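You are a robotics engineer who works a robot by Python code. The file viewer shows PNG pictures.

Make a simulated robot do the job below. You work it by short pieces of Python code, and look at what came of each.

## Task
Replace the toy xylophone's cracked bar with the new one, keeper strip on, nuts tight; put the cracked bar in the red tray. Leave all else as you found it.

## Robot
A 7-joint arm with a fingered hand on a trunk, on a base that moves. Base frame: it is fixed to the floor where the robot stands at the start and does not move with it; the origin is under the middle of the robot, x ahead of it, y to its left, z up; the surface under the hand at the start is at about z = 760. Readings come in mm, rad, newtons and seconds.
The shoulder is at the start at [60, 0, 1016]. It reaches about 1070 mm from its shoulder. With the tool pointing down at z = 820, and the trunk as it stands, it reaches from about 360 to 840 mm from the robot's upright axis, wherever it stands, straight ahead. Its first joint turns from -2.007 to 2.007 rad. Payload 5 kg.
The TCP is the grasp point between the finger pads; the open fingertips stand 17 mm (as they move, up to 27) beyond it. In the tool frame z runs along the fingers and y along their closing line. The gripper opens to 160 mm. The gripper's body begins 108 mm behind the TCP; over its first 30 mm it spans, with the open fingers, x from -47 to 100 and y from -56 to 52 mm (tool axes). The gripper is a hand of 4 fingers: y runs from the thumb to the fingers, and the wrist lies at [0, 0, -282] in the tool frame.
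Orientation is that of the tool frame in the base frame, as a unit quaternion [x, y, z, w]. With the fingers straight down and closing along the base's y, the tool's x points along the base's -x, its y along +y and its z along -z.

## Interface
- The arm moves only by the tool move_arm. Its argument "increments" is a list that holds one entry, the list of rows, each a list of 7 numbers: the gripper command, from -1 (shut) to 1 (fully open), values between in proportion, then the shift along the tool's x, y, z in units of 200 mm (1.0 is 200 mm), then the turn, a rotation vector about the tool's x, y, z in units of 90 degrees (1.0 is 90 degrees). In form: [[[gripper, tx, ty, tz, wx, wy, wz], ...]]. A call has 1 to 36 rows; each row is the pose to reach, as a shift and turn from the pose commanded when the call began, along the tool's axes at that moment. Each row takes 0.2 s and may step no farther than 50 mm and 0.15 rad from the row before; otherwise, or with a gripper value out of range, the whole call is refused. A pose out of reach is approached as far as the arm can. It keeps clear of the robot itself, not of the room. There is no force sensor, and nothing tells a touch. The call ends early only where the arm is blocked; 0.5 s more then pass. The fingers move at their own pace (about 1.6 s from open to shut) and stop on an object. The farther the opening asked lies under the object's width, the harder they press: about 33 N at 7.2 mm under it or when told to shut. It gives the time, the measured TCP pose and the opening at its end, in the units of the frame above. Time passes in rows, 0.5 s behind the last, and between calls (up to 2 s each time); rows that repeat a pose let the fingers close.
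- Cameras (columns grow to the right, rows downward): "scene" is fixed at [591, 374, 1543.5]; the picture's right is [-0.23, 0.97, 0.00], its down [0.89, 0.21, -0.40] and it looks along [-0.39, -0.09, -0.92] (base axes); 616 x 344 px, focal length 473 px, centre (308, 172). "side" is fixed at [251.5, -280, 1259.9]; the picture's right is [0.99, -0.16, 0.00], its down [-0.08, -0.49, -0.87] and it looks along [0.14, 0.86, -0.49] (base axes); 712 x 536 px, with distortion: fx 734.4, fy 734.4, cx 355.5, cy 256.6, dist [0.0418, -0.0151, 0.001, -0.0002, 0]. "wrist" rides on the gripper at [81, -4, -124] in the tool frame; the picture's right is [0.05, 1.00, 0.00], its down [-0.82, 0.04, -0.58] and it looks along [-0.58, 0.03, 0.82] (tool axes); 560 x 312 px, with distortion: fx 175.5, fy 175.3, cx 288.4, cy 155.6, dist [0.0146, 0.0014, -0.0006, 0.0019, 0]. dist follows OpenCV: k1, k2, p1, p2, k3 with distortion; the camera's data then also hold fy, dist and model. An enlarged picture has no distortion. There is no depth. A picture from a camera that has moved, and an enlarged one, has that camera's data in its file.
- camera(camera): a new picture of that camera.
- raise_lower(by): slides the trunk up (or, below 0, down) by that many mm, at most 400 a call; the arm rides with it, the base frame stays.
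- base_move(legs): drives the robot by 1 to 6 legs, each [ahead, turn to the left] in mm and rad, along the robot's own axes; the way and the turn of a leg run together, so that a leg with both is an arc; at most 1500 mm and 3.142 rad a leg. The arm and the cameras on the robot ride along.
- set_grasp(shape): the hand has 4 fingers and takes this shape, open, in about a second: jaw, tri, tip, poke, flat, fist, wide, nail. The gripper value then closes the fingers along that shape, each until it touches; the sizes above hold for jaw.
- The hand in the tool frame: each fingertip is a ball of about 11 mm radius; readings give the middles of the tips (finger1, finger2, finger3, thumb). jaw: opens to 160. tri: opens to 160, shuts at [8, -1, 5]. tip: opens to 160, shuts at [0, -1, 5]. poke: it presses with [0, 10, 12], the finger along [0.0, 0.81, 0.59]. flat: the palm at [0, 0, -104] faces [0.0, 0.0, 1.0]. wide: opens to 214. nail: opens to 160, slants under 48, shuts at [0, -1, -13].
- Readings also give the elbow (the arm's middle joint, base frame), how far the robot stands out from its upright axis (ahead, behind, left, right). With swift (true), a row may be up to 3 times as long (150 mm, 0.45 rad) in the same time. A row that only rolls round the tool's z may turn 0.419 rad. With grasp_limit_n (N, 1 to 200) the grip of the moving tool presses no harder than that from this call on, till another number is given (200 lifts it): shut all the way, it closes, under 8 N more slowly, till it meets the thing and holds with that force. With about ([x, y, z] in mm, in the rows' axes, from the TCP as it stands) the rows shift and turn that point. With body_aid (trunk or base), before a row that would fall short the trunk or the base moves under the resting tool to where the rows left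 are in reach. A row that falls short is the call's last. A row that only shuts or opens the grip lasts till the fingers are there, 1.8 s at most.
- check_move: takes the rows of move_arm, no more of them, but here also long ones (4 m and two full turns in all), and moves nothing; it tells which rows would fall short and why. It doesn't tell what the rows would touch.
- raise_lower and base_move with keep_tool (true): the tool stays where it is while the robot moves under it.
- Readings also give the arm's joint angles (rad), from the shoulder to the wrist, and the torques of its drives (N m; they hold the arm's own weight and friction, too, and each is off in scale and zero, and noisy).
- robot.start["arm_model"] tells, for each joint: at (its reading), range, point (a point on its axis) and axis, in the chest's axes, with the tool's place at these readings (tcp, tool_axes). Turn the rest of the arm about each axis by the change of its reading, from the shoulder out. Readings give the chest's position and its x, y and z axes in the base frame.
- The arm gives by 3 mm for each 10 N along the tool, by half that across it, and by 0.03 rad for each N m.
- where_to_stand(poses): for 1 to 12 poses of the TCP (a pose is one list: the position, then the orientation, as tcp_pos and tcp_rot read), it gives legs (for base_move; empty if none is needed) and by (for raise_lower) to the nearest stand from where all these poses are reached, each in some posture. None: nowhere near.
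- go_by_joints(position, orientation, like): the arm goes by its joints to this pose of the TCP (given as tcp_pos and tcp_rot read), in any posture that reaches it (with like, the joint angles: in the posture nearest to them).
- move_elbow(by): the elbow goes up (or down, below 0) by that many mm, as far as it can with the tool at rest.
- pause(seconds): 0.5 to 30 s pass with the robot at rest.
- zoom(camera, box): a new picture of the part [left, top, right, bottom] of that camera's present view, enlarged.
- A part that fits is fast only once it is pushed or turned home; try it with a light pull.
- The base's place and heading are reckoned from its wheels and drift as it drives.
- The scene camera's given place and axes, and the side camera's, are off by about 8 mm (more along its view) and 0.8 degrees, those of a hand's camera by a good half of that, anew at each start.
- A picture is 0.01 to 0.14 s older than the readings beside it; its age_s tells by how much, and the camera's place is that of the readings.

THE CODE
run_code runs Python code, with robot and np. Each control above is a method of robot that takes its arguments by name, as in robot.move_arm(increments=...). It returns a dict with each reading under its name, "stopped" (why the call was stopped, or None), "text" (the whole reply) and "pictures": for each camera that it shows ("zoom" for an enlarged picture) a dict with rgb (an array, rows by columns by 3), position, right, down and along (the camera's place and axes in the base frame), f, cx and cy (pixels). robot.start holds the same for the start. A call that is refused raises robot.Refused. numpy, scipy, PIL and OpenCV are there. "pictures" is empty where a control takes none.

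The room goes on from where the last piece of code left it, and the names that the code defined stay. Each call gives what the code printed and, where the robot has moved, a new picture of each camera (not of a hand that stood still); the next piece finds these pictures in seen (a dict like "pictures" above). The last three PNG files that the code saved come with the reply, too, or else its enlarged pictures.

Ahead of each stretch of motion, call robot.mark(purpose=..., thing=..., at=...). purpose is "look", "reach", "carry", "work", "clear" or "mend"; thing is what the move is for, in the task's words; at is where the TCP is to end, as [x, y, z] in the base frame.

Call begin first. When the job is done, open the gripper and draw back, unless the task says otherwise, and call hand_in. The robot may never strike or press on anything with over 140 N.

Request:
begin()

```text
The code runs in /workdir/runs/start0.
t: 0.0
tcp_pos: [406.4, 464.6, 1025.9]
tcp_rot: [0.0, 1.0, 0.001, 0.0]
gripper_width: 159.7
shape: jaw
fingertips: [[30.6, 90.3, 6.6], [0.1, 90.1, 6.8], [-30.4, 90.1, 6.5], [-0.3, -92.1, 4.2]]
joint angles: [-0.75, 0.412, 0.253, 1.395, -0.583, 1.609, -1.045]
joint torques: [-0.32, -34.8, 1.29, -15.99, 0.14, -0.04, -0.04]
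elbow: [189.0, 137.3, 1355.3]
trunk travel left (down, up): [-625.0, 365.0]
robot x, y, heading: [-2.9, -0.5, 0.004]
stands out: [469.0, 302.0, 568.0, 345.0]
chest position: [0.4, 0.1, 1016.5]
chest axes: [[1.0, 0.0, 0.0], [0.0, 1.0, -0.0002], [0.0, 0.0002, 1.0]]
at 0 s; pictures: scene, wrist, side
```

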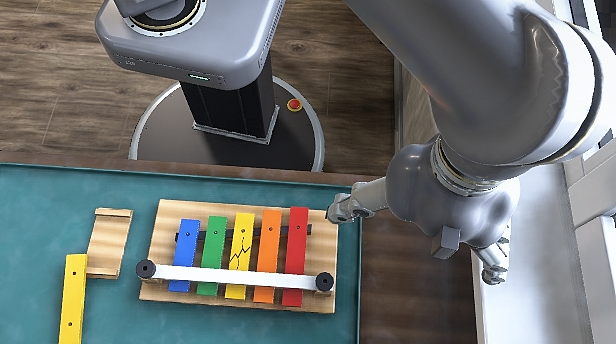

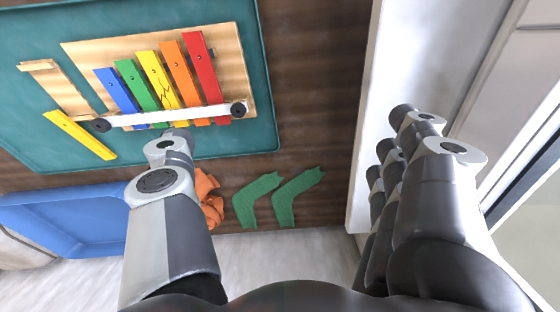

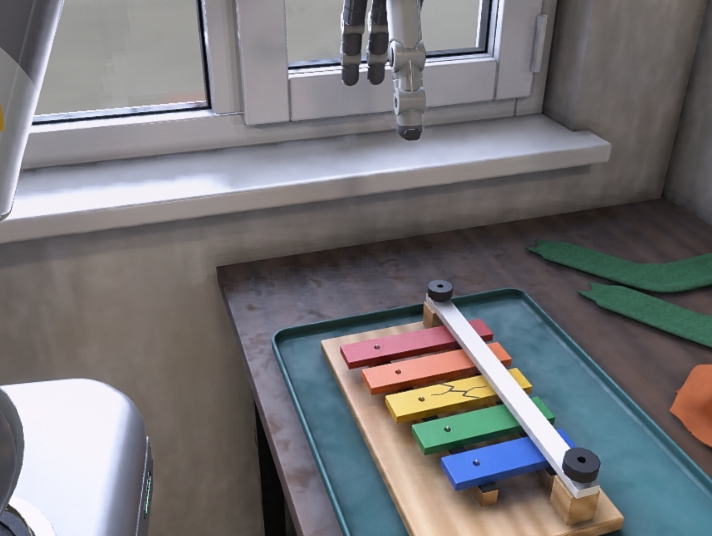

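```python
import numpy as np, json
from PIL import Image
s=robot.start
for k,v in s.items():
    if k!='pictures': print(k, v if k!='text' else '')
for k,p in s['pictures'].items():
    print(k,{a:(b if a!='rgb' else b.shape) for a,b in p.items()})
z=robot.zoom(camera='scene',box=[120,180,360,330])
Image.fromarray(z['pictures']['zoom']['rgb']).save('a.png')
z=robot.zoom(camera='side',box=[300,260,660,536])
Image.fromarray(z['pictures']['zoom']['rgb']).save('b.png')
z=robot.zoom(camera='scene',box=[0,190,200,344])
Image.fromarray(z['pictures']['zoom']['rgb']).save('c.png')
print({a:(b if a!='rgb' else b.shape) for a,b in z['pictures']['zoom'].items()})
```

```text
stopped None
text 
t 0.0
tcp_pos [406.4, 464.6, 1025.9]
tcp_rot [0.0, 1.0, 0.001, 0.0]
gripper_width 159.7
shape jaw
fingertips [[30.6, 90.3, 6.6], [0.1, 90.1, 6.8], [-30.4, 90.1, 6.5], [-0.3, -92.1, 4.2]]
joint angles [-0.75, 0.412, 0.253, 1.395, -0.583, 1.609, -1.045]
joint torques [-0.32, -34.8, 1.29, -15.99, 0.14, -0.04, -0.04]
elbow [189.0, 137.3, 1355.3]
trunk travel left (down, up) [-625.0, 365.0]
robot x, y, heading [-2.9, -0.5, 0.004]
stands out [469.0, 302.0, 568.0, 345.0]
chest position [0.4, 0.1, 1016.5]
chest axes [[1.0, 0.0, 0.0], [0.0, 1.0, -0.0002], [0.0, 0.0002, 1.0]]
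arm_model {'at': [-0.74962, 0.4112, 0.25272, 1.39522, -0.58224, 1.61007, -1.04563], 'range': [[-1.95477, 1.95477], [-0.31416, 2.70526], [-2.56563, 2.56563], [0.03491, 2.56563], [-2.86234, 2.86234], [-2.86234, 2.86234], [-3.00197, 3.00197]], 'point': [[60.0, -0.2, -99.9], [60.0, -0.2, 0.1], [93.9, 31.4, 106.5], [192.1, 136.2, 339.4], [265.9, 245.0, 350.0], [405.8, 465.0, 291.1], [405.7, 465.0, 221.1]], 'axis': [[0.0, 0.0002, -1.0], [-0.6814, 0.7319, 0.0001], [0.2925, 0.2721, 0.9167], [-0.8275, 0.5525, 0.1], [0.523, 0.8233, -0.2206], [-0.4341, 0.7494, -0.5], [-0.0001, 0.0002, -1.0]], 'slides': [False, False, False, False, False, False, False], 'tcp': [405.7, 465.1, 9.3], 'tool_axes': [[-1.0, 0.0, 0.0001], [0.0, 1.0, 0.0002], [-0.0001, 0.0002, -1.0]]}
scene {'position': array([ 591. ,  374. , 1543.5]), 'right': array([-0.2254,  0.9743,  0.    ]), 'down': array([ 0.8927,  0.2065, -0.4004]), 'along': array([-0.3901, -0.0903, -0.9163]), 'f': 472.6, 'cx': 308.0, 'cy': 172.0, 'age_s': 0.065, 'rgb': (344, 616, 3)}
wrist {'position': array([ 324.2,  461. , 1148.9]), 'right': array([-0.0515,  0.9987,  0.0014]), 'down': array([0.8166, 0.0413, 0.5758]), 'along': array([ 0.575 ,  0.0308, -0.8176]), 'f': 175.5, 'cx': 288.4, 'cy': 155.6, 'fy': 175.3, 'dist': array([ 0.0146,  0.0014, -0.0006,  0.0019,  0.    ]), 'model': 'radial', 'age_s': 0.087, 'rgb': (312, 560, 3)}
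side {'position': array([ 251.5, -280. , 1259.9]), 'right': array([ 0.9873, -0.159 ,  0.    ]), 'down': array([-0.0783, -0.4858, -0.8706]), 'along': array([ 0.1384,  0.8595, -0.4921]), 'f': 734.4, 'cx': 355.5, 'cy': 256.6, 'fy': 734.4, 'dist': array([ 0.0418, -0.0151,  0.001 , -0.0002,  0.    ]), 'model': 'radial', 'age_s': 0.089, 'rgb': (536, 712, 3)}
{'position': array([ 591. ,  374. , 1543.5]), 'right': array([-0.2254,  0.9743,  0.    ]), 'down': array([ 0.8927,  0.2065, -0.4004]), 'along': array([-0.3901, -0.0903, -0.9163]), 'f': 1055.6, 'cx': 688.0, 'cy': -40.2, 'age_s': 0.065, 'rgb': (344, 616, 3)}
at 0 s; pictures: a.png, b.png, c.png
```

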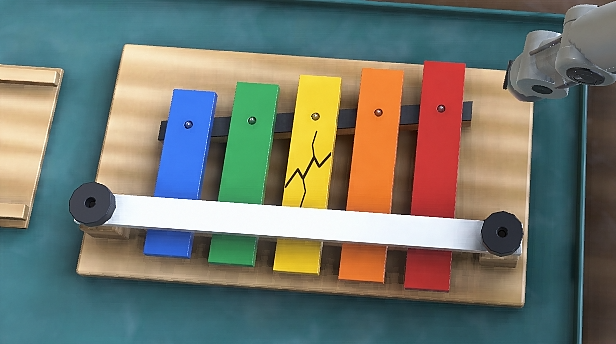

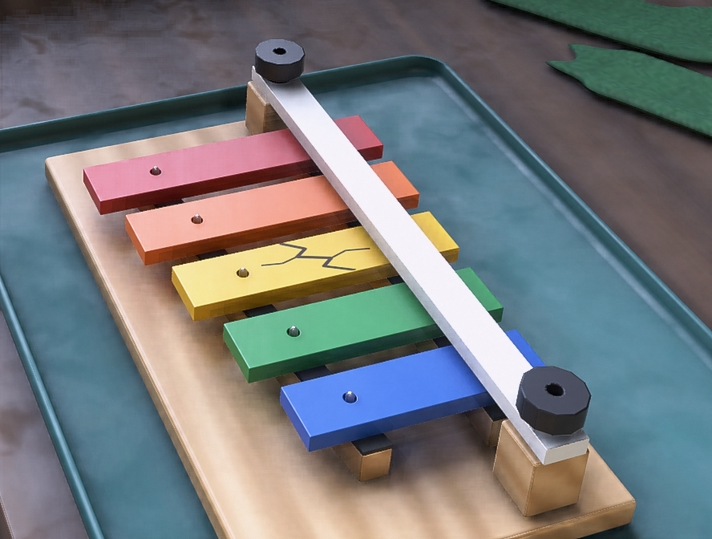

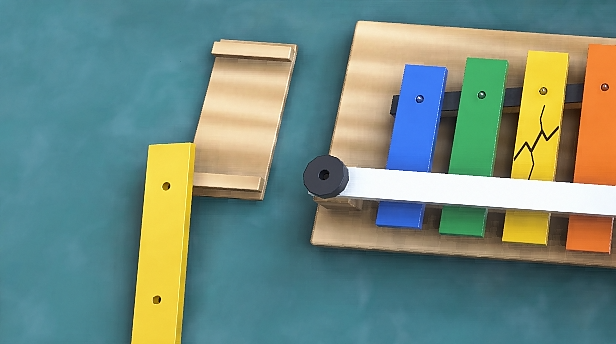

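```python
def Z(cam,box,name=None):
    z=robot.zoom(camera=cam,box=box)['pictures']['zoom']
    if name: Image.fromarray(z['rgb']).save(name)
    return z
Z('wrist',[0,0,280,156],'a.png')
Z('wrist',[0,130,330,312],'b.png')
Image.fromarray(s['pictures']['wrist']['rgb']).resize((1680,936),Image.LANCZOS).save('c.png')
```

```text
at 0 s; pictures: a.png, b.png, c.png
```

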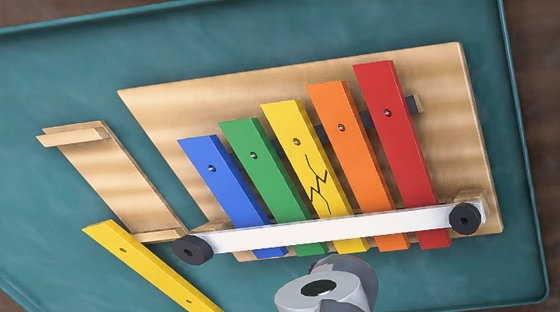

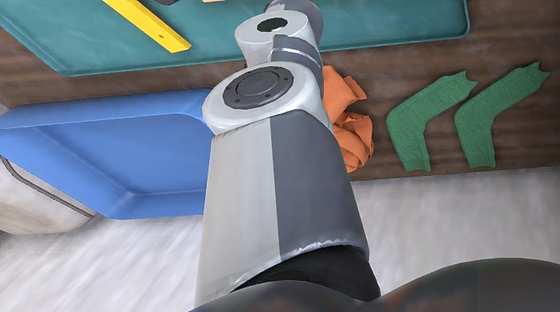

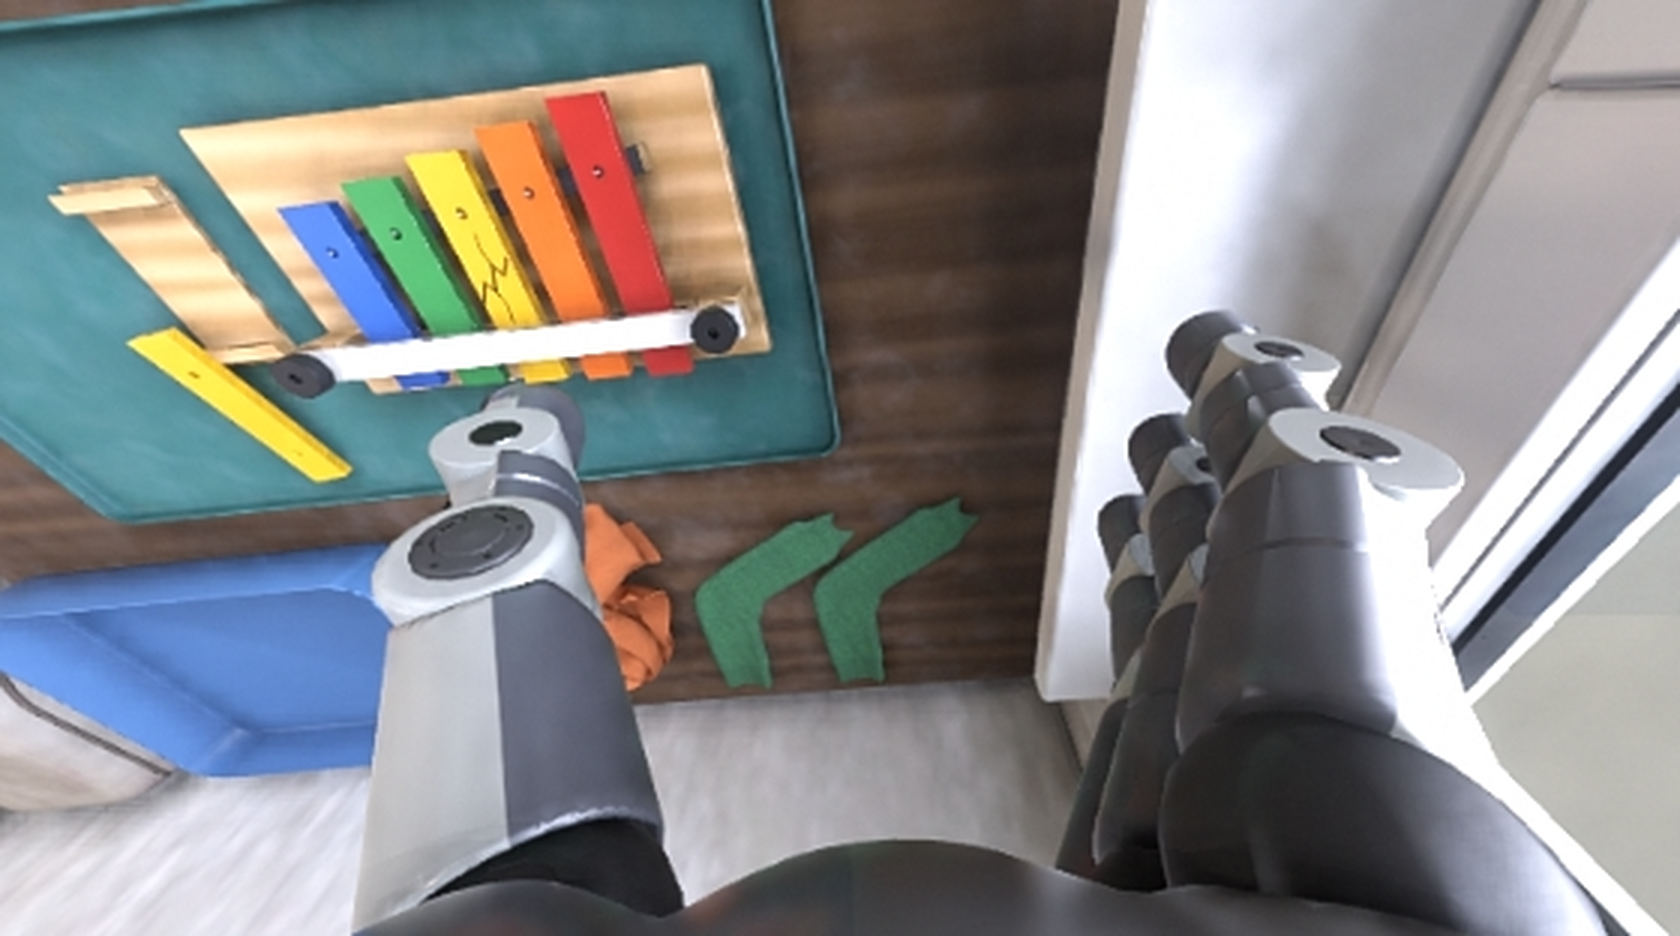

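```python
import cv2
from scipy.spatial.transform import Rotation as R
def ray(p,u,v):
    fx=p['f']; fy=p.get('fy',fx)
    if 'dist' in p and p['dist'] is not None:
        K=np.array([[fx,0,p['cx']],[0,fy,p['cy']],[0,0,1]])
        x,y=cv2.undistortPoints(np.array([[[u,v]]],float),K,np.array(p['dist'],float))[0,0]
    else: x=(u-p['cx'])/fx; y=(v-p['cy'])/fy
    d=np.array(p['right'])*x+np.array(p['down'])*y+np.array(p['along'])
    return np.array(p['position'],float), d/np.linalg.norm(d)
def onz(p,u,v,z):
    o,d=ray(p,u,v); return o+d*(z-o[2])/d[2]
def proj(p,X):
    q=np.array(X,float)-np.array(p['position'])
    c=np.array([q@p['right'],q@p['down'],q@p['along']])
    x,y=c[0]/c[2],c[1]/c[2]
    if 'dist' in p and p['dist'] is not None:
        k1,k2,p1,p2,k3=p['dist']; r2=x*x+y*y; f=1+k1*r2+k2*r2**2+k3*r2**3
        x,y=x*f+2*p1*x*y+p2*(r2+2*x*x), y*f+p1*(r2+2*y*y)+2*p2*x*y
    return np.array([p['f']*x+p['cx'],p.get('fy',p['f'])*y+p['cy']])
def tri(obs):
    A=np.zeros((3,3));b=np.zeros(3);rs=[]
    for p,u,v in obs:
        o,d=ray(p,u,v);M=np.eye(3)-np.outer(d,d);A+=M;b+=M@o;rs.append((o,M))
    X=np.linalg.solve(A,b)
    return X.round(1),[round(float(np.linalg.norm(M@(X-o))),1) for o,M in rs]
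def up(z,name,k=2):
    im=Image.fromarray(z['rgb']); im.resize((im.width*k,im.height*k),Image.LANCZOS).save(name)
zs1=Z('side',[520,420,640,536]); up(zs1,'a.png')
zs2=Z('side',[390,265,500,350]); up(zs2,'b.png')
zc1=Z('scene',[110,240,210,310]); up(zc1,'c.png')
```

```text
at 0 s; pictures: a.png, b.png, c.png
```

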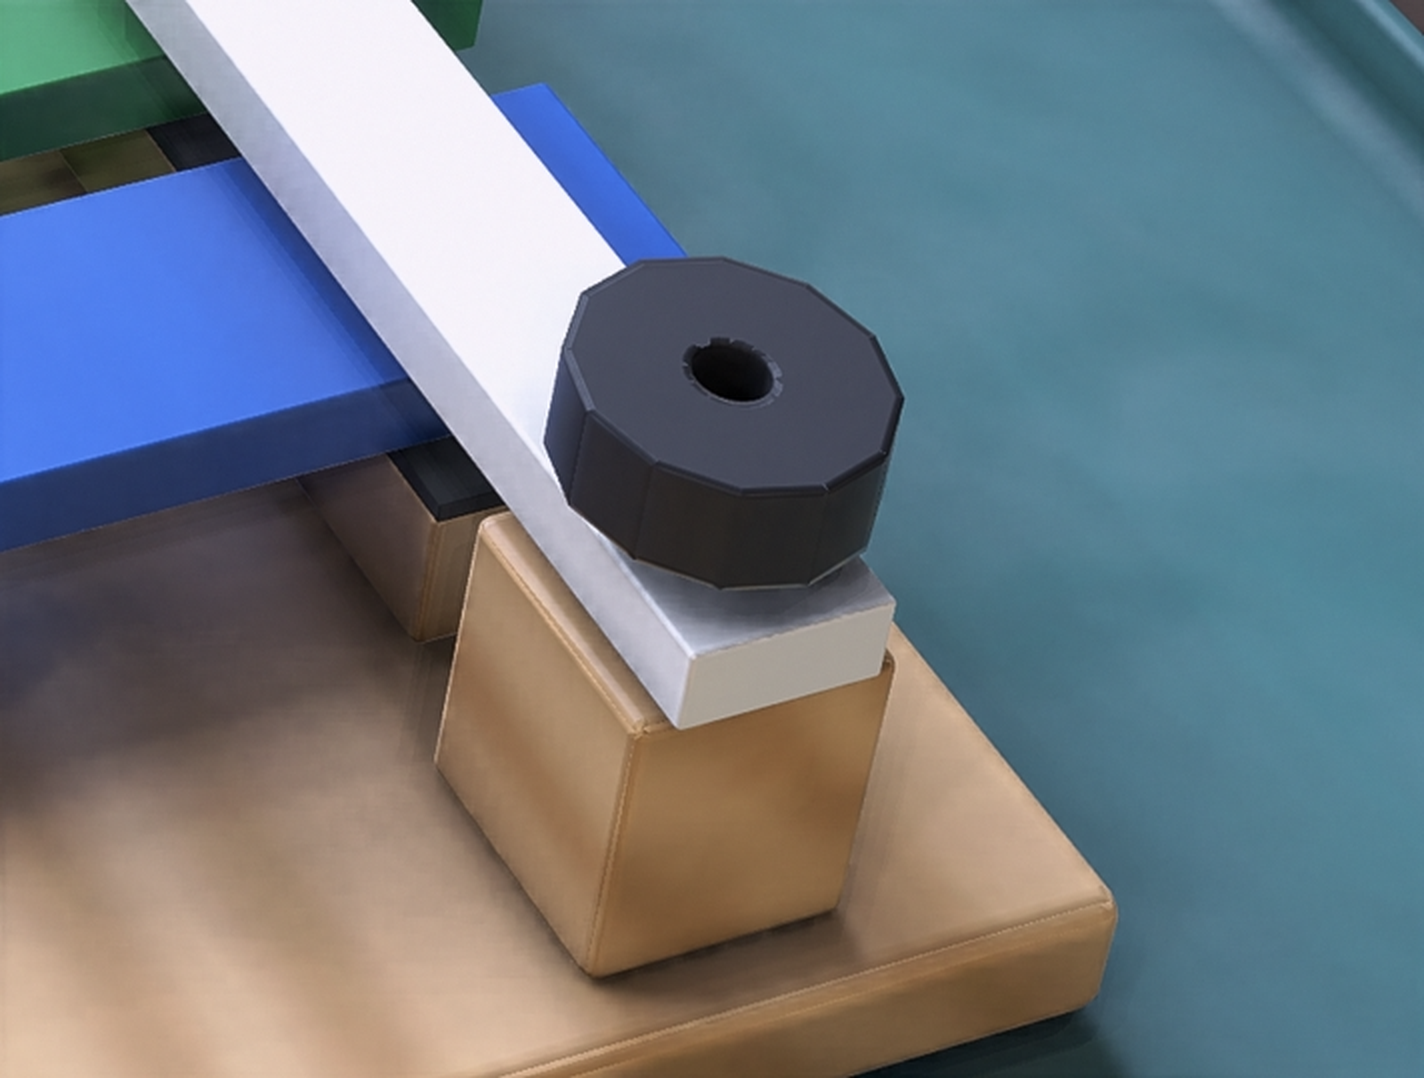

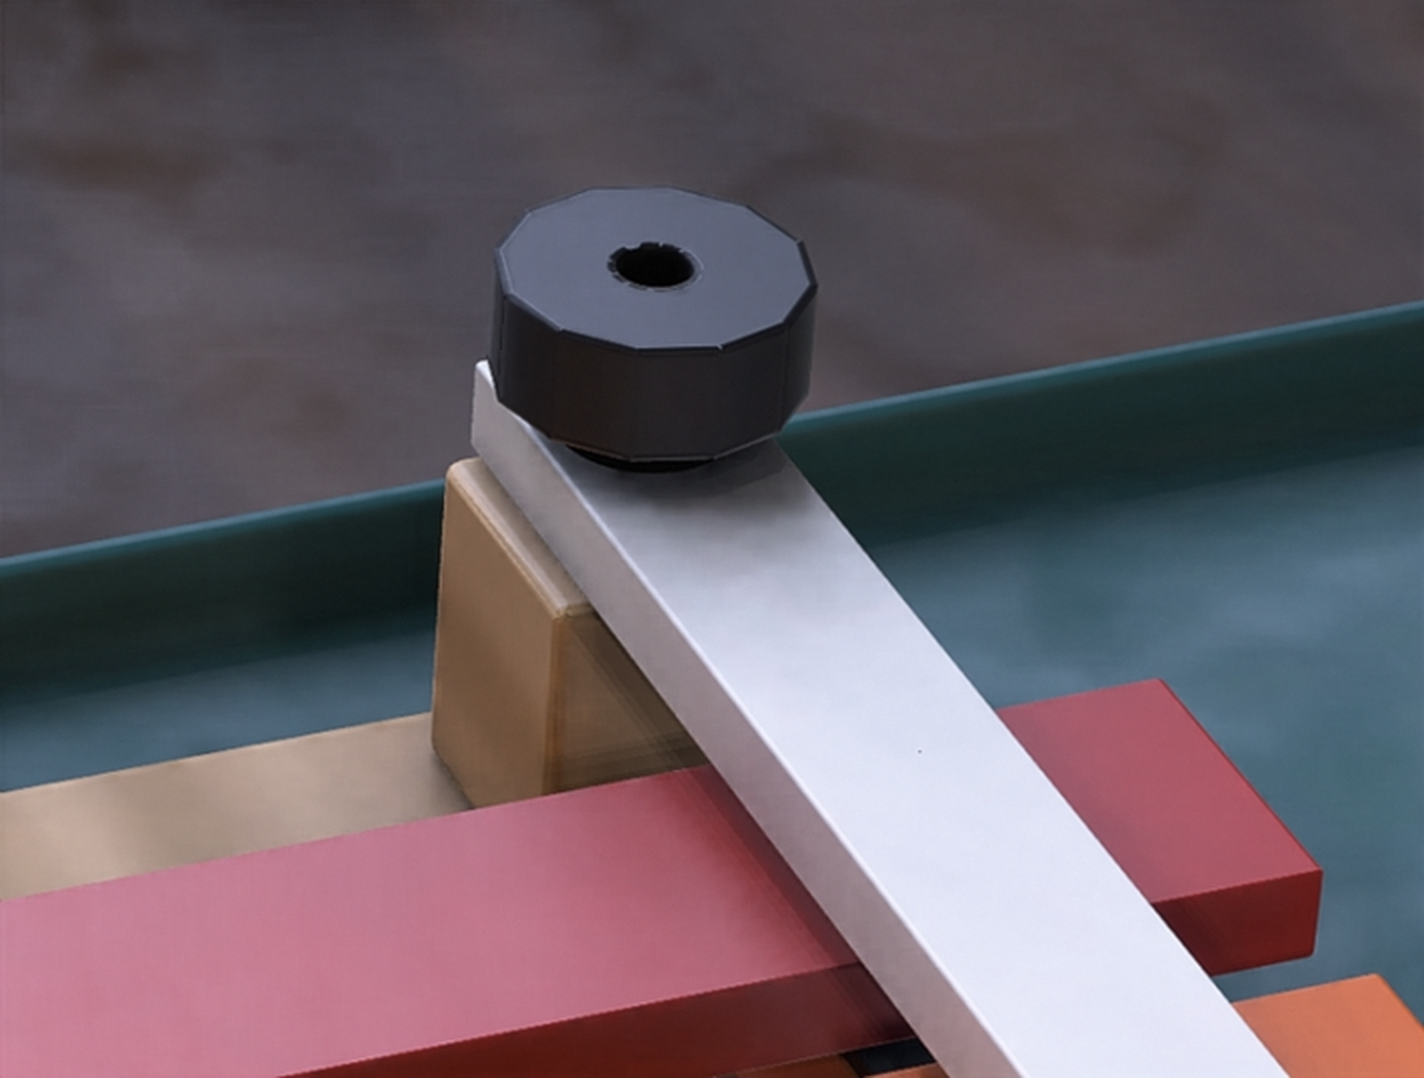

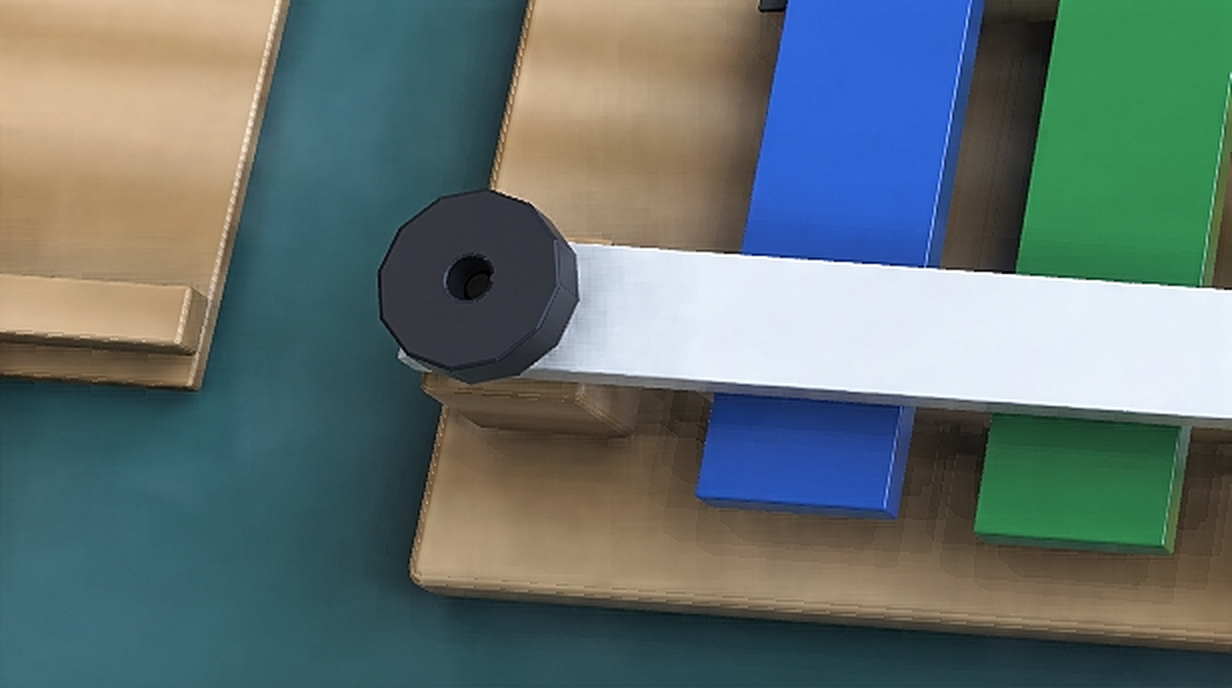

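```python
zc2=Z('scene',[270,250,370,320]); up(zc2,'a.png')
zc3=Z('scene',[170,195,330,315]); up(zc3,'b.png')
zs3=Z('side',[370,340,550,480]); up(zs3,'c.png')
```

```text
at 0 s; pictures: a.png, b.png, c.png
```

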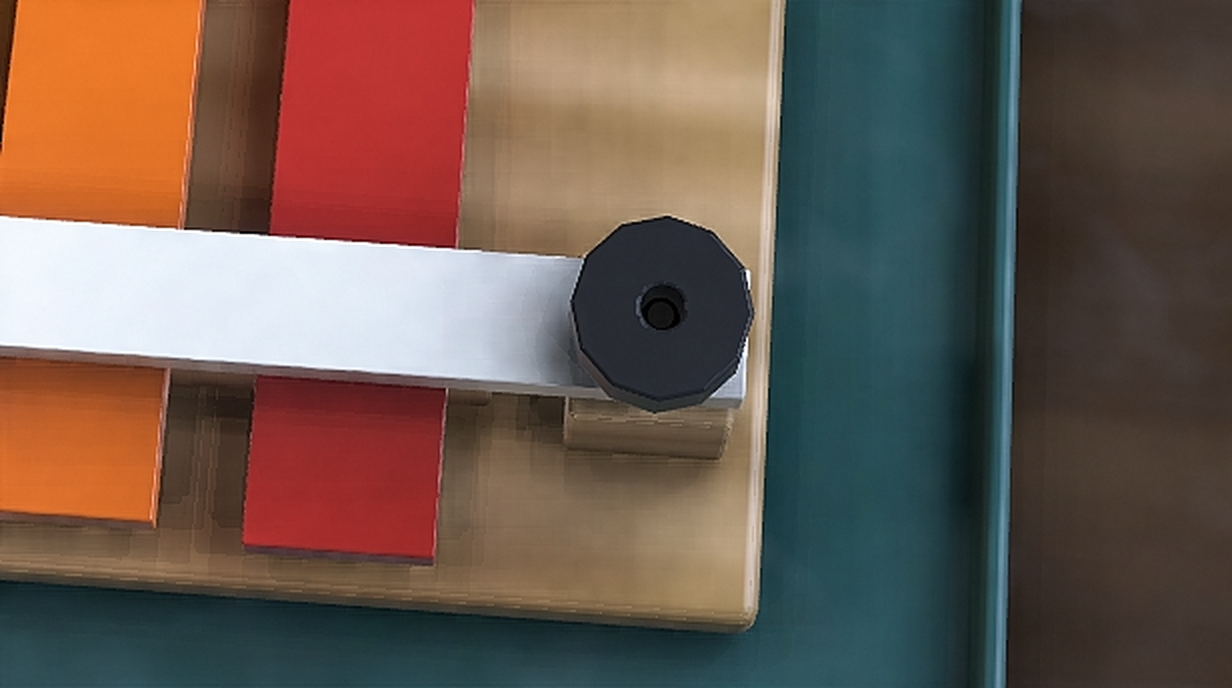

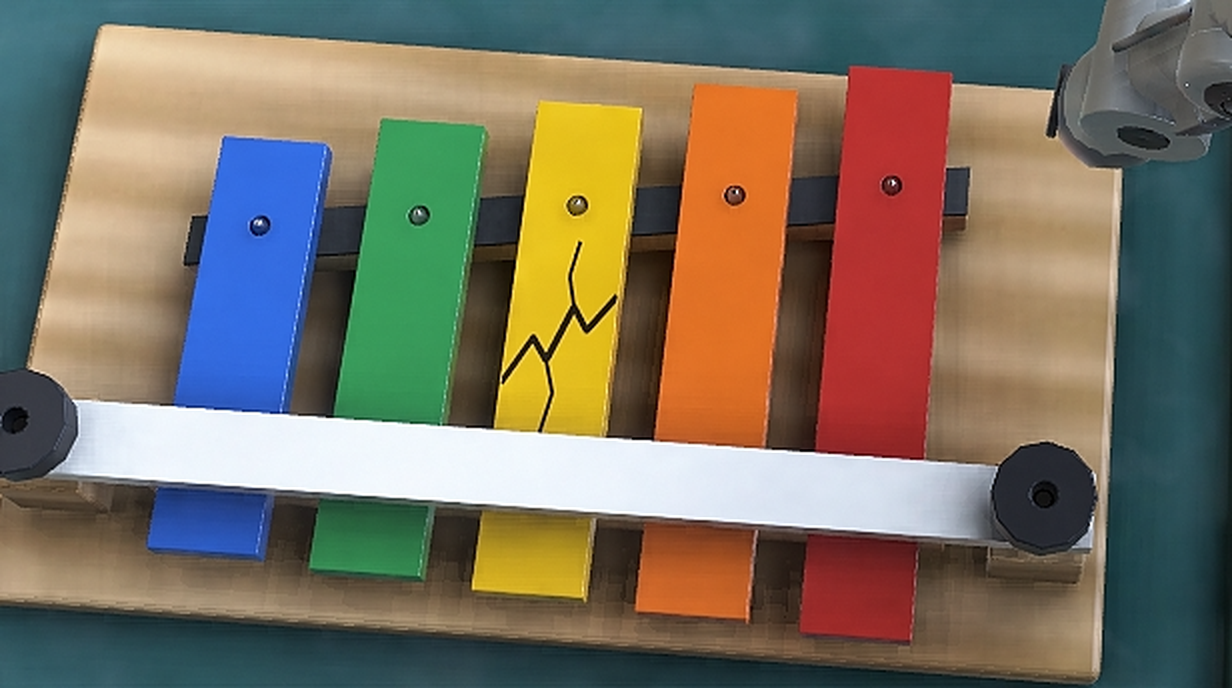

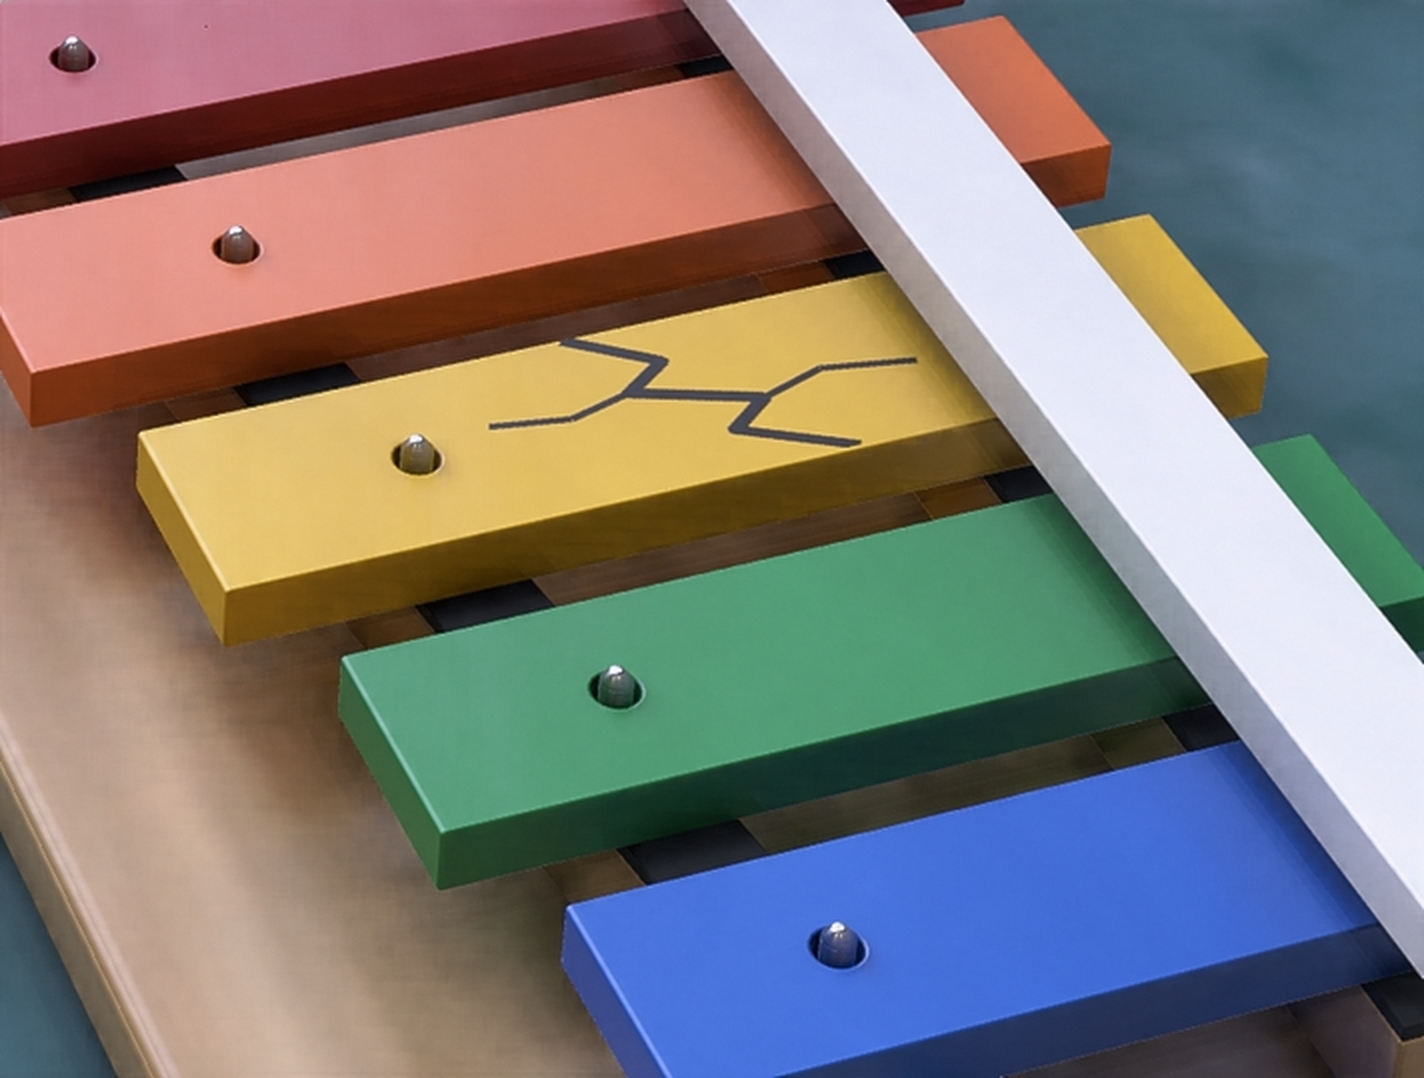

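```python
zc4=Z('scene',[30,244,150,344]); up(zc4,'a.png')
zw1=Z('wrist',[10,50,150,170]); up(zw1,'b.png',3)
zw2=Z('wrist',[120,20,270,140]); up(zw2,'c.png',3)
```

```text
at 0 s; pictures: a.png, b.png, c.png
```

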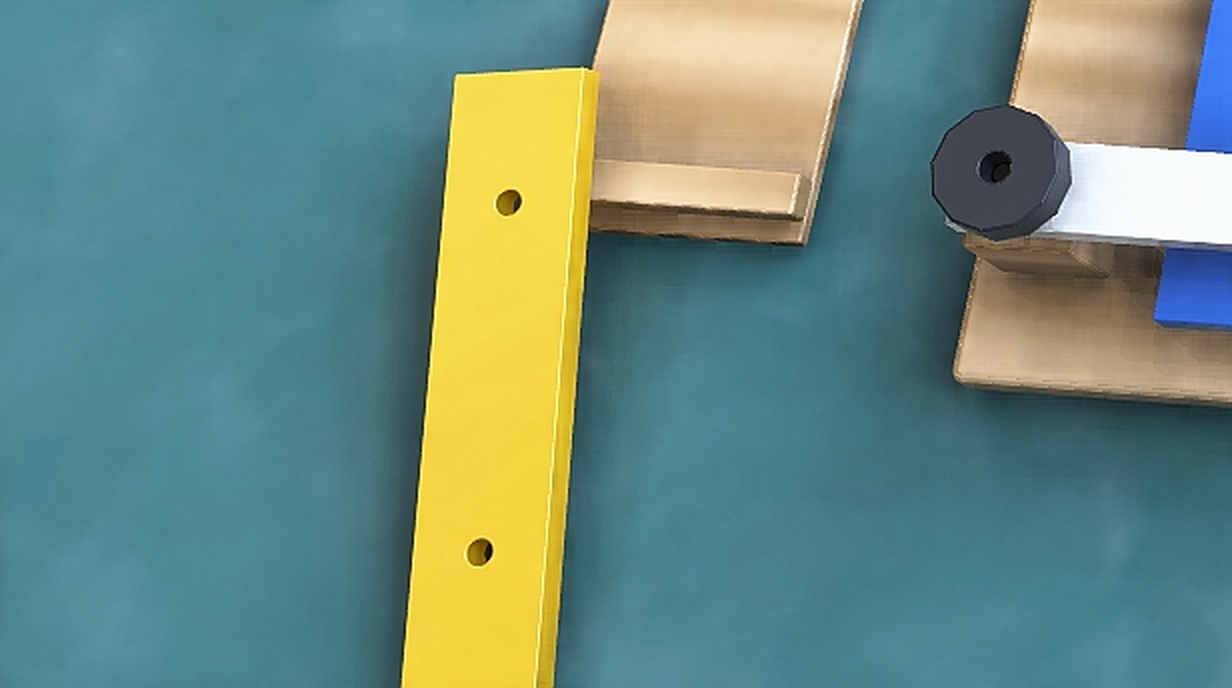

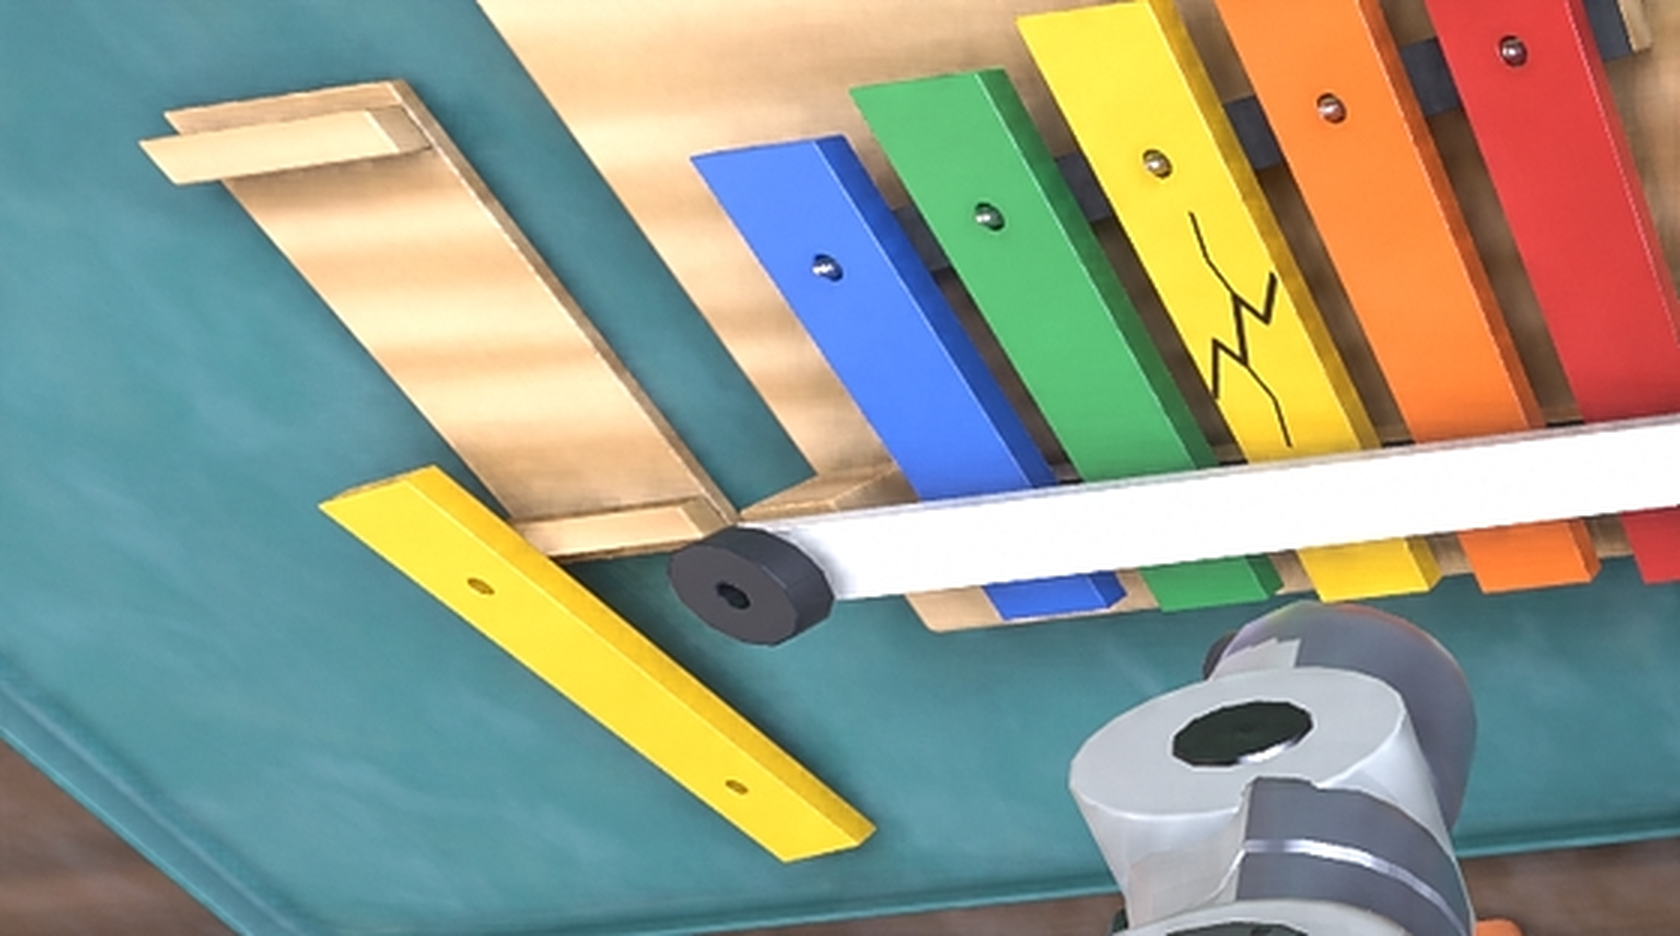

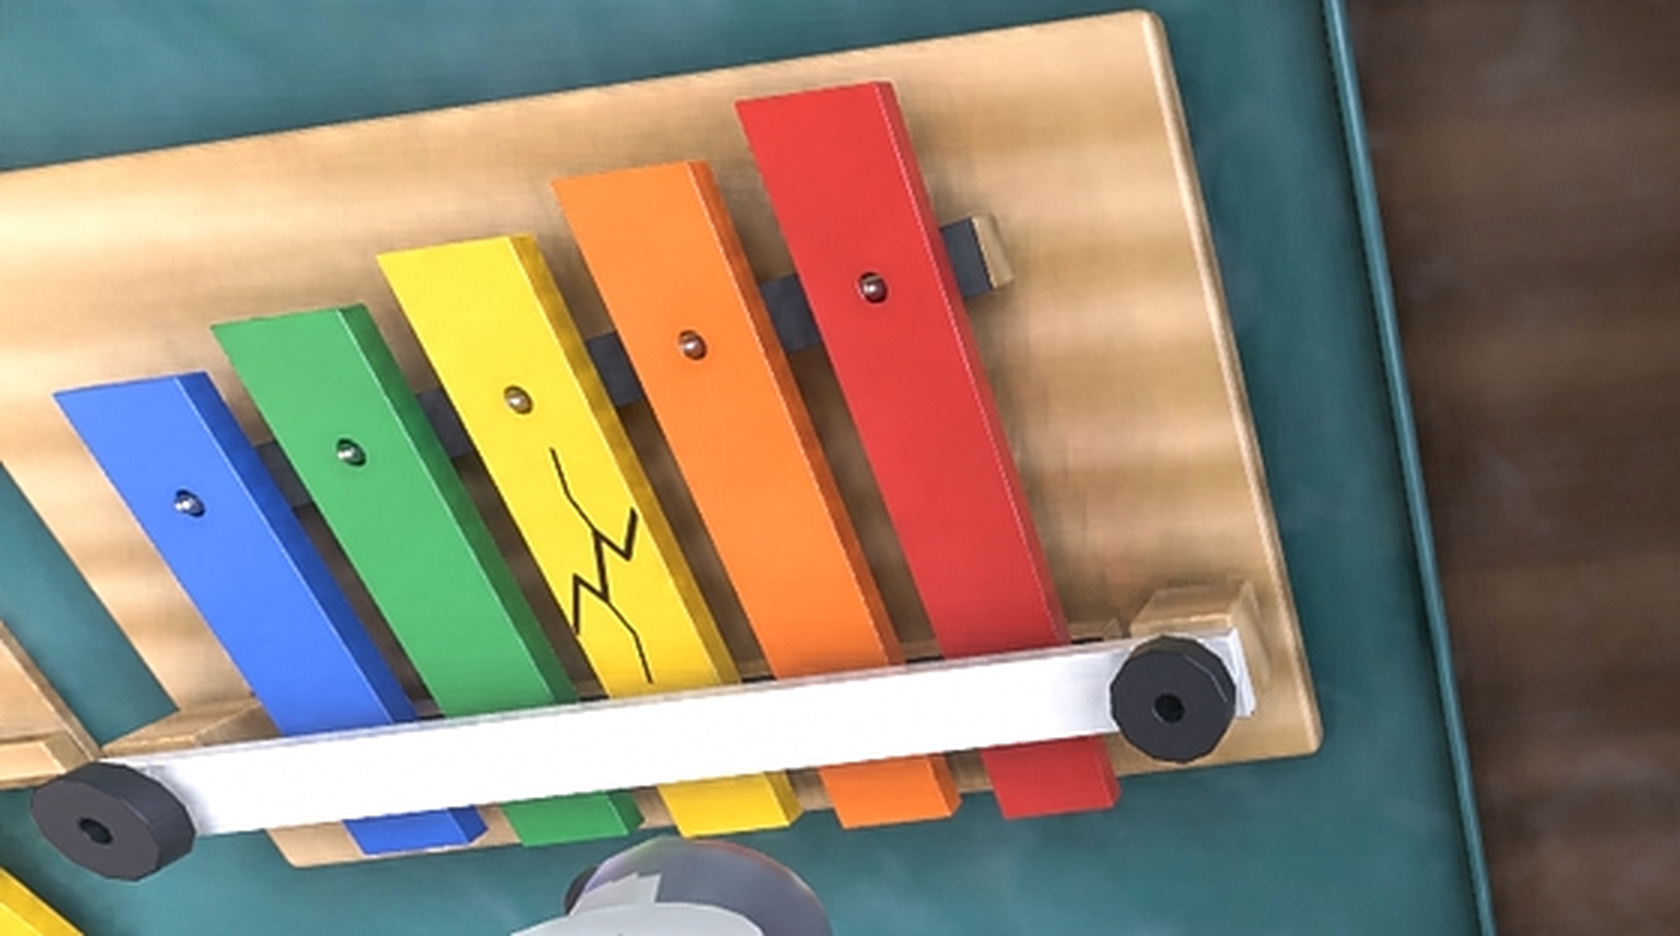

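```python
def O(z,u,v,k=2): return (z,u/k,v/k)
pts={
'nutR_top':[O(zs1,733,371),O(zc1,469,277),O(zw1,732,596,3)],
'nutL_top':[O(zs2,655,266),O(zc2,662,307),O(zw2,1170,708,3)],
'holeY':[O(zs3,417,457),O(zc3,577,205),O(zw2,518,400,3)],
'holeB':[O(zs3,838,948),O(zc3,260,226),O(zw2,189,503,3)],
'holeR':[O(zs3,73,58),O(zc3,891,186),O(zw2,873,288,3)],
'Y_nearR':[O(zs3,228,591),O(zc3,539,101),O(zw2,377,256,3)],
'Y_nearL':[O(zs3,139,434),O(zc3,641,108),O(zw2,511,237,3)],
'Y_farR':[O(zs3,1267,356),O(zc3,472,589),O(zw2,683,837,3)],
'Y_farL':[O(zs3,1149,215),O(zc3,585,596),O(zw2,787,826,3)],
'new_h1':[O(zc4,508,202),O(zw1,480,586,3)],
'new_h2':[O(zc4,479,552),O(zw1,736,787,3)],
'new_nR':[O(zc4,455,75),O(zw1,319,507,3)],
'new_nL':[O(zc4,585,69),O(zw1,403,479,3)],
'board_farR':[O(zs1,1110,895),O(zc1,413,577),O(zw1,935,630,3)],
}
for k,o in pts.items():
    print(k,tri(o))
    if len(o)==3: print('    sc+side',tri(o[:2]),'side+wr',tri([o[0],o[2]]),'sc+wr',tri(o[1:]))
```

```text
nutR_top (array([494.7, 106.1, 839.8]), [3.7, 5.1, 2.1])
    sc+side (array([495.4, 105.8, 841.6]), [4.3, 4.3]) side+wr (array([492. , 108.6, 840.5]), [0.0, 0.0]) sc+wr (array([497.2,  99.3, 831.6]), [0.8, 0.8])
nutL_top (array([451.9, 372.2, 837.7]), [3.8, 6.3, 3.9])
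    sc+side (array([453.4, 370. , 841.2]), [4.4, 4.4]) side+wr (array([449. , 374.8, 839.5]), [1.4, 1.4]) sc+wr (array([454.3, 369.1, 821.6]), [1.0, 1.0])
holeY (array([397.4, 226.8, 810.2]), [3.7, 6.1, 3.3])
    sc+side (array([398.9, 225.7, 812.9]), [4.6, 4.6]) side+wr (array([394.7, 229.6, 811.6]), [0.7, 0.7]) sc+wr (array([398. , 219.7, 795.5]), [1.1, 1.1])
holeB (array([423.5, 142.1, 810.5]), [3.8, 5.8, 2.8])
    sc+side (array([424.7, 141.6, 812.7]), [4.6, 4.6]) side+wr (array([420.7, 144.7, 811.6]), [0.4, 0.4]) sc+wr (array([424.8, 134.4, 799.1]), [1.4, 1.4])
holeR (array([371.4, 311.5, 809.8]), [3.8, 6.8, 3.9])
    sc+side (array([373.3, 309.8, 812.7]), [4.9, 4.9]) side+wr (array([368.5, 314.2, 811.7]), [0.9, 0.9]) sc+wr (array([370.9, 305.5, 789.7]), [0.8, 0.8])
Y_nearR (array([370.2, 207.6, 810.1]), [3.6, 6.1, 3.4])
    sc+side (array([371.9, 206.5, 812.6]), [4.6, 4.6]) side+wr (array([367.6, 210.4, 811.4]), [0.6, 0.6]) sc+wr (array([370. , 200. , 795.4]), [1.5, 1.5])
Y_nearL (array([365.4, 236.7, 809.5]), [3.7, 6.4, 3.7])
    sc+side (array([367.2, 235.3, 812.5]), [4.7, 4.7]) side+wr (array([362.8, 239.8, 810.9]), [0.8, 0.8]) sc+wr (array([364.8, 229.1, 792.7]), [1.2, 1.2])
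Y_farR (array([505.3, 229.2, 809.8]), [4.0, 5.8, 2.7])
    sc+side (array([506.1, 228.3, 812.5]), [4.6, 4.6]) side+wr (array([502.3, 231.9, 811. ]), [0.4, 0.4]) sc+wr (array([508.7, 223.3, 798.1]), [0.0, 0.0])
Y_farL (array([500.5, 258.4, 809.6]), [3.7, 5.4, 2.6])
    sc+side (array([501.3, 257.6, 812.1]), [4.3, 4.3]) side+wr (array([497.7, 260.7, 811. ]), [0.4, 0.4]) sc+wr (array([503.6, 253.5, 798.4]), [0.0, 0.0])
new_h1 (array([524.3, -27.3, 782.7]), [0.8, 0.8])
new_h2 (array([599. ,  -5.1, 773.2]), [0.2, 0.2])
new_nR (array([499.6, -49.7, 787.1]), [0.8, 0.8])
new_nL (array([490.8, -21.2, 786.5]), [1.5, 1.5])
board_farR (array([534. ,  94.1, 783.2]), [4.6, 6.4, 2.4])
    sc+side (array([534.4,  93.6, 785.8]), [5.3, 5.3]) side+wr (array([530.9,  97.3, 783.8]), [0.2, 0.2]) sc+wr (array([537.9,  85.5, 771.9]), [0.1, 0.1])
at 0 s; pictures: none, as the robot has not moved
```

```python
R0=R.from_quat([0,1,0,0])
def Ry(yaw_deg): return R.from_euler('z',yaw_deg,degrees=True)*R0
class S: pass
st=S(); st.p=np.array(s['tcp_pos'],float); st.R=R.from_quat(s['tcp_rot']); st.g=1.0; st.last=s
LOG=[]
def gw(w): return float(np.clip(w/80-1,-1,1))
def rows_from(poses):
    rows=[];prev=np.zeros(3)
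    for g,p,Rr in poses:
        t=st.R.inv().apply(np.array(p)-st.p)
        w=(st.R.inv()*Rr).as_rotvec(); n=np.linalg.norm(w)
        if n>1e-6:
            c=[w/n*(n+2*np.pi*k) for k in (-1,0,1)]
            w=min(c,key=lambda a:np.linalg.norm(a-prev))
        prev=w
        rows.append([float(g)]+list(map(float,t/200))+list(map(float,w/(np.pi/2))))
    return rows
def yaw_of(Rr):
    y=Rr.apply([0,1,0]); return np.degrees(np.arctan2(-y[0],y[1]))
def show(r):
    Rm=R.from_quat(r['tcp_rot'])
    print('t',r['t'],'pos',r['tcp_pos'],'yaw %.2f'%yaw_of(Rm),'zaxis',Rm.apply([0,0,1]).round(4),'w',r['gripper_width'],'stopped',r['stopped'])
    print('   cmd',st.p.round(1),'yaw %.2f'%yaw_of(st.R),'q',r['joint angles'],'tq',r['joint torques'])
    print('   tips',r['fingertips'])
def run(poses,quiet=False,**kw):
    rows=rows_from(poses)
    r=robot.move_arm(increments=[rows],**kw)
    st.g,st.p,st.R=poses[-1][0],np.array(poses[-1][1],float),poses[-1][2]
    st.last=r; LOG.append({k:v for k,v in r.items() if k!='pictures'})
    if not quiet: show(r)
    if r['stopped']: print(r['text'])
    return r
def prof(n,ease=True):
    t=np.arange(1,n+1)/n
    if not ease or n<4: return t
    a=min(0.3,2.5/n); tt=np.linspace(0,1,1001); v=np.minimum(1,np.minimum(tt,1-tt)/a); c=np.cumsum(v); c=(c-c[0])/(c[-1]-c[0])
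    return np.interp(t,tt,c)
def seg(p1,R1=None,g1=None,start=None,v=40,w=0.14,n=None,ease=True,dyaw=None):
    g0,p0,Ra=start if start is not None else (st.g,st.p,st.R)
    p1=np.array(p1,float); g1=g0 if g1 is None else g1
    if dyaw is not None: rv=np.array([0,0,np.radians(dyaw)])
    else: rv=((R1 if R1 is not None else Ra)*Ra.inv()).as_rotvec()
    d=np.linalg.norm(p1-p0); a=np.linalg.norm(rv)
    if n is None:
        n=1
        while True:
            m=np.diff(np.r_[0,prof(n,ease)]).max()
            if m*d<=v and m*a<=w: break
            n+=1
    return [(g0+(g1-g0)*u,p0+(p1-p0)*u,R.from_rotvec(rv*u)*Ra) for u in prof(n,ease)]
P=seg([470,200,990],Ry(-45))
P2=seg([494,106,930],Ry(-110),start=P[-1])
print(len(P),len(P2))
print(robot.check_move(increments=[rows_from(P+P2)])['text'])
# sill and table
sd=s['pictures']['side']; wr=s['pictures']['wrist']; sc=s['pictures']['scene']
print('sill corner',tri([(sd,610,143),(wr,1037/3,692/3)]))
print('table corner near left',onz(sd,217,266,760),'tray corner',onz(sd,275,332,775),onz(sd,520,290,775), onz(wr,115/3,522/3,775))
```

```text
10 11
every row is in reach
fingertips at the last pose, as now bent (base frame): [[588.0, 104.0, 923.0], [578.0, 76.0, 923.0], [568.0, 48.0, 923.0], [407.0, 138.0, 926.0]]
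sill corner (array([761.9, 639.8, 880.1]), [6.2, 6.2])
table corner near left [203.32438632 597.46313859 760.        ] tray corner [270.08602054 409.86875241 775.        ] [575.82570148 451.53773652 775.        ] [ 683.69981476 -204.29805759  775.        ]
at 0 s; pictures: scene, wrist, side
```

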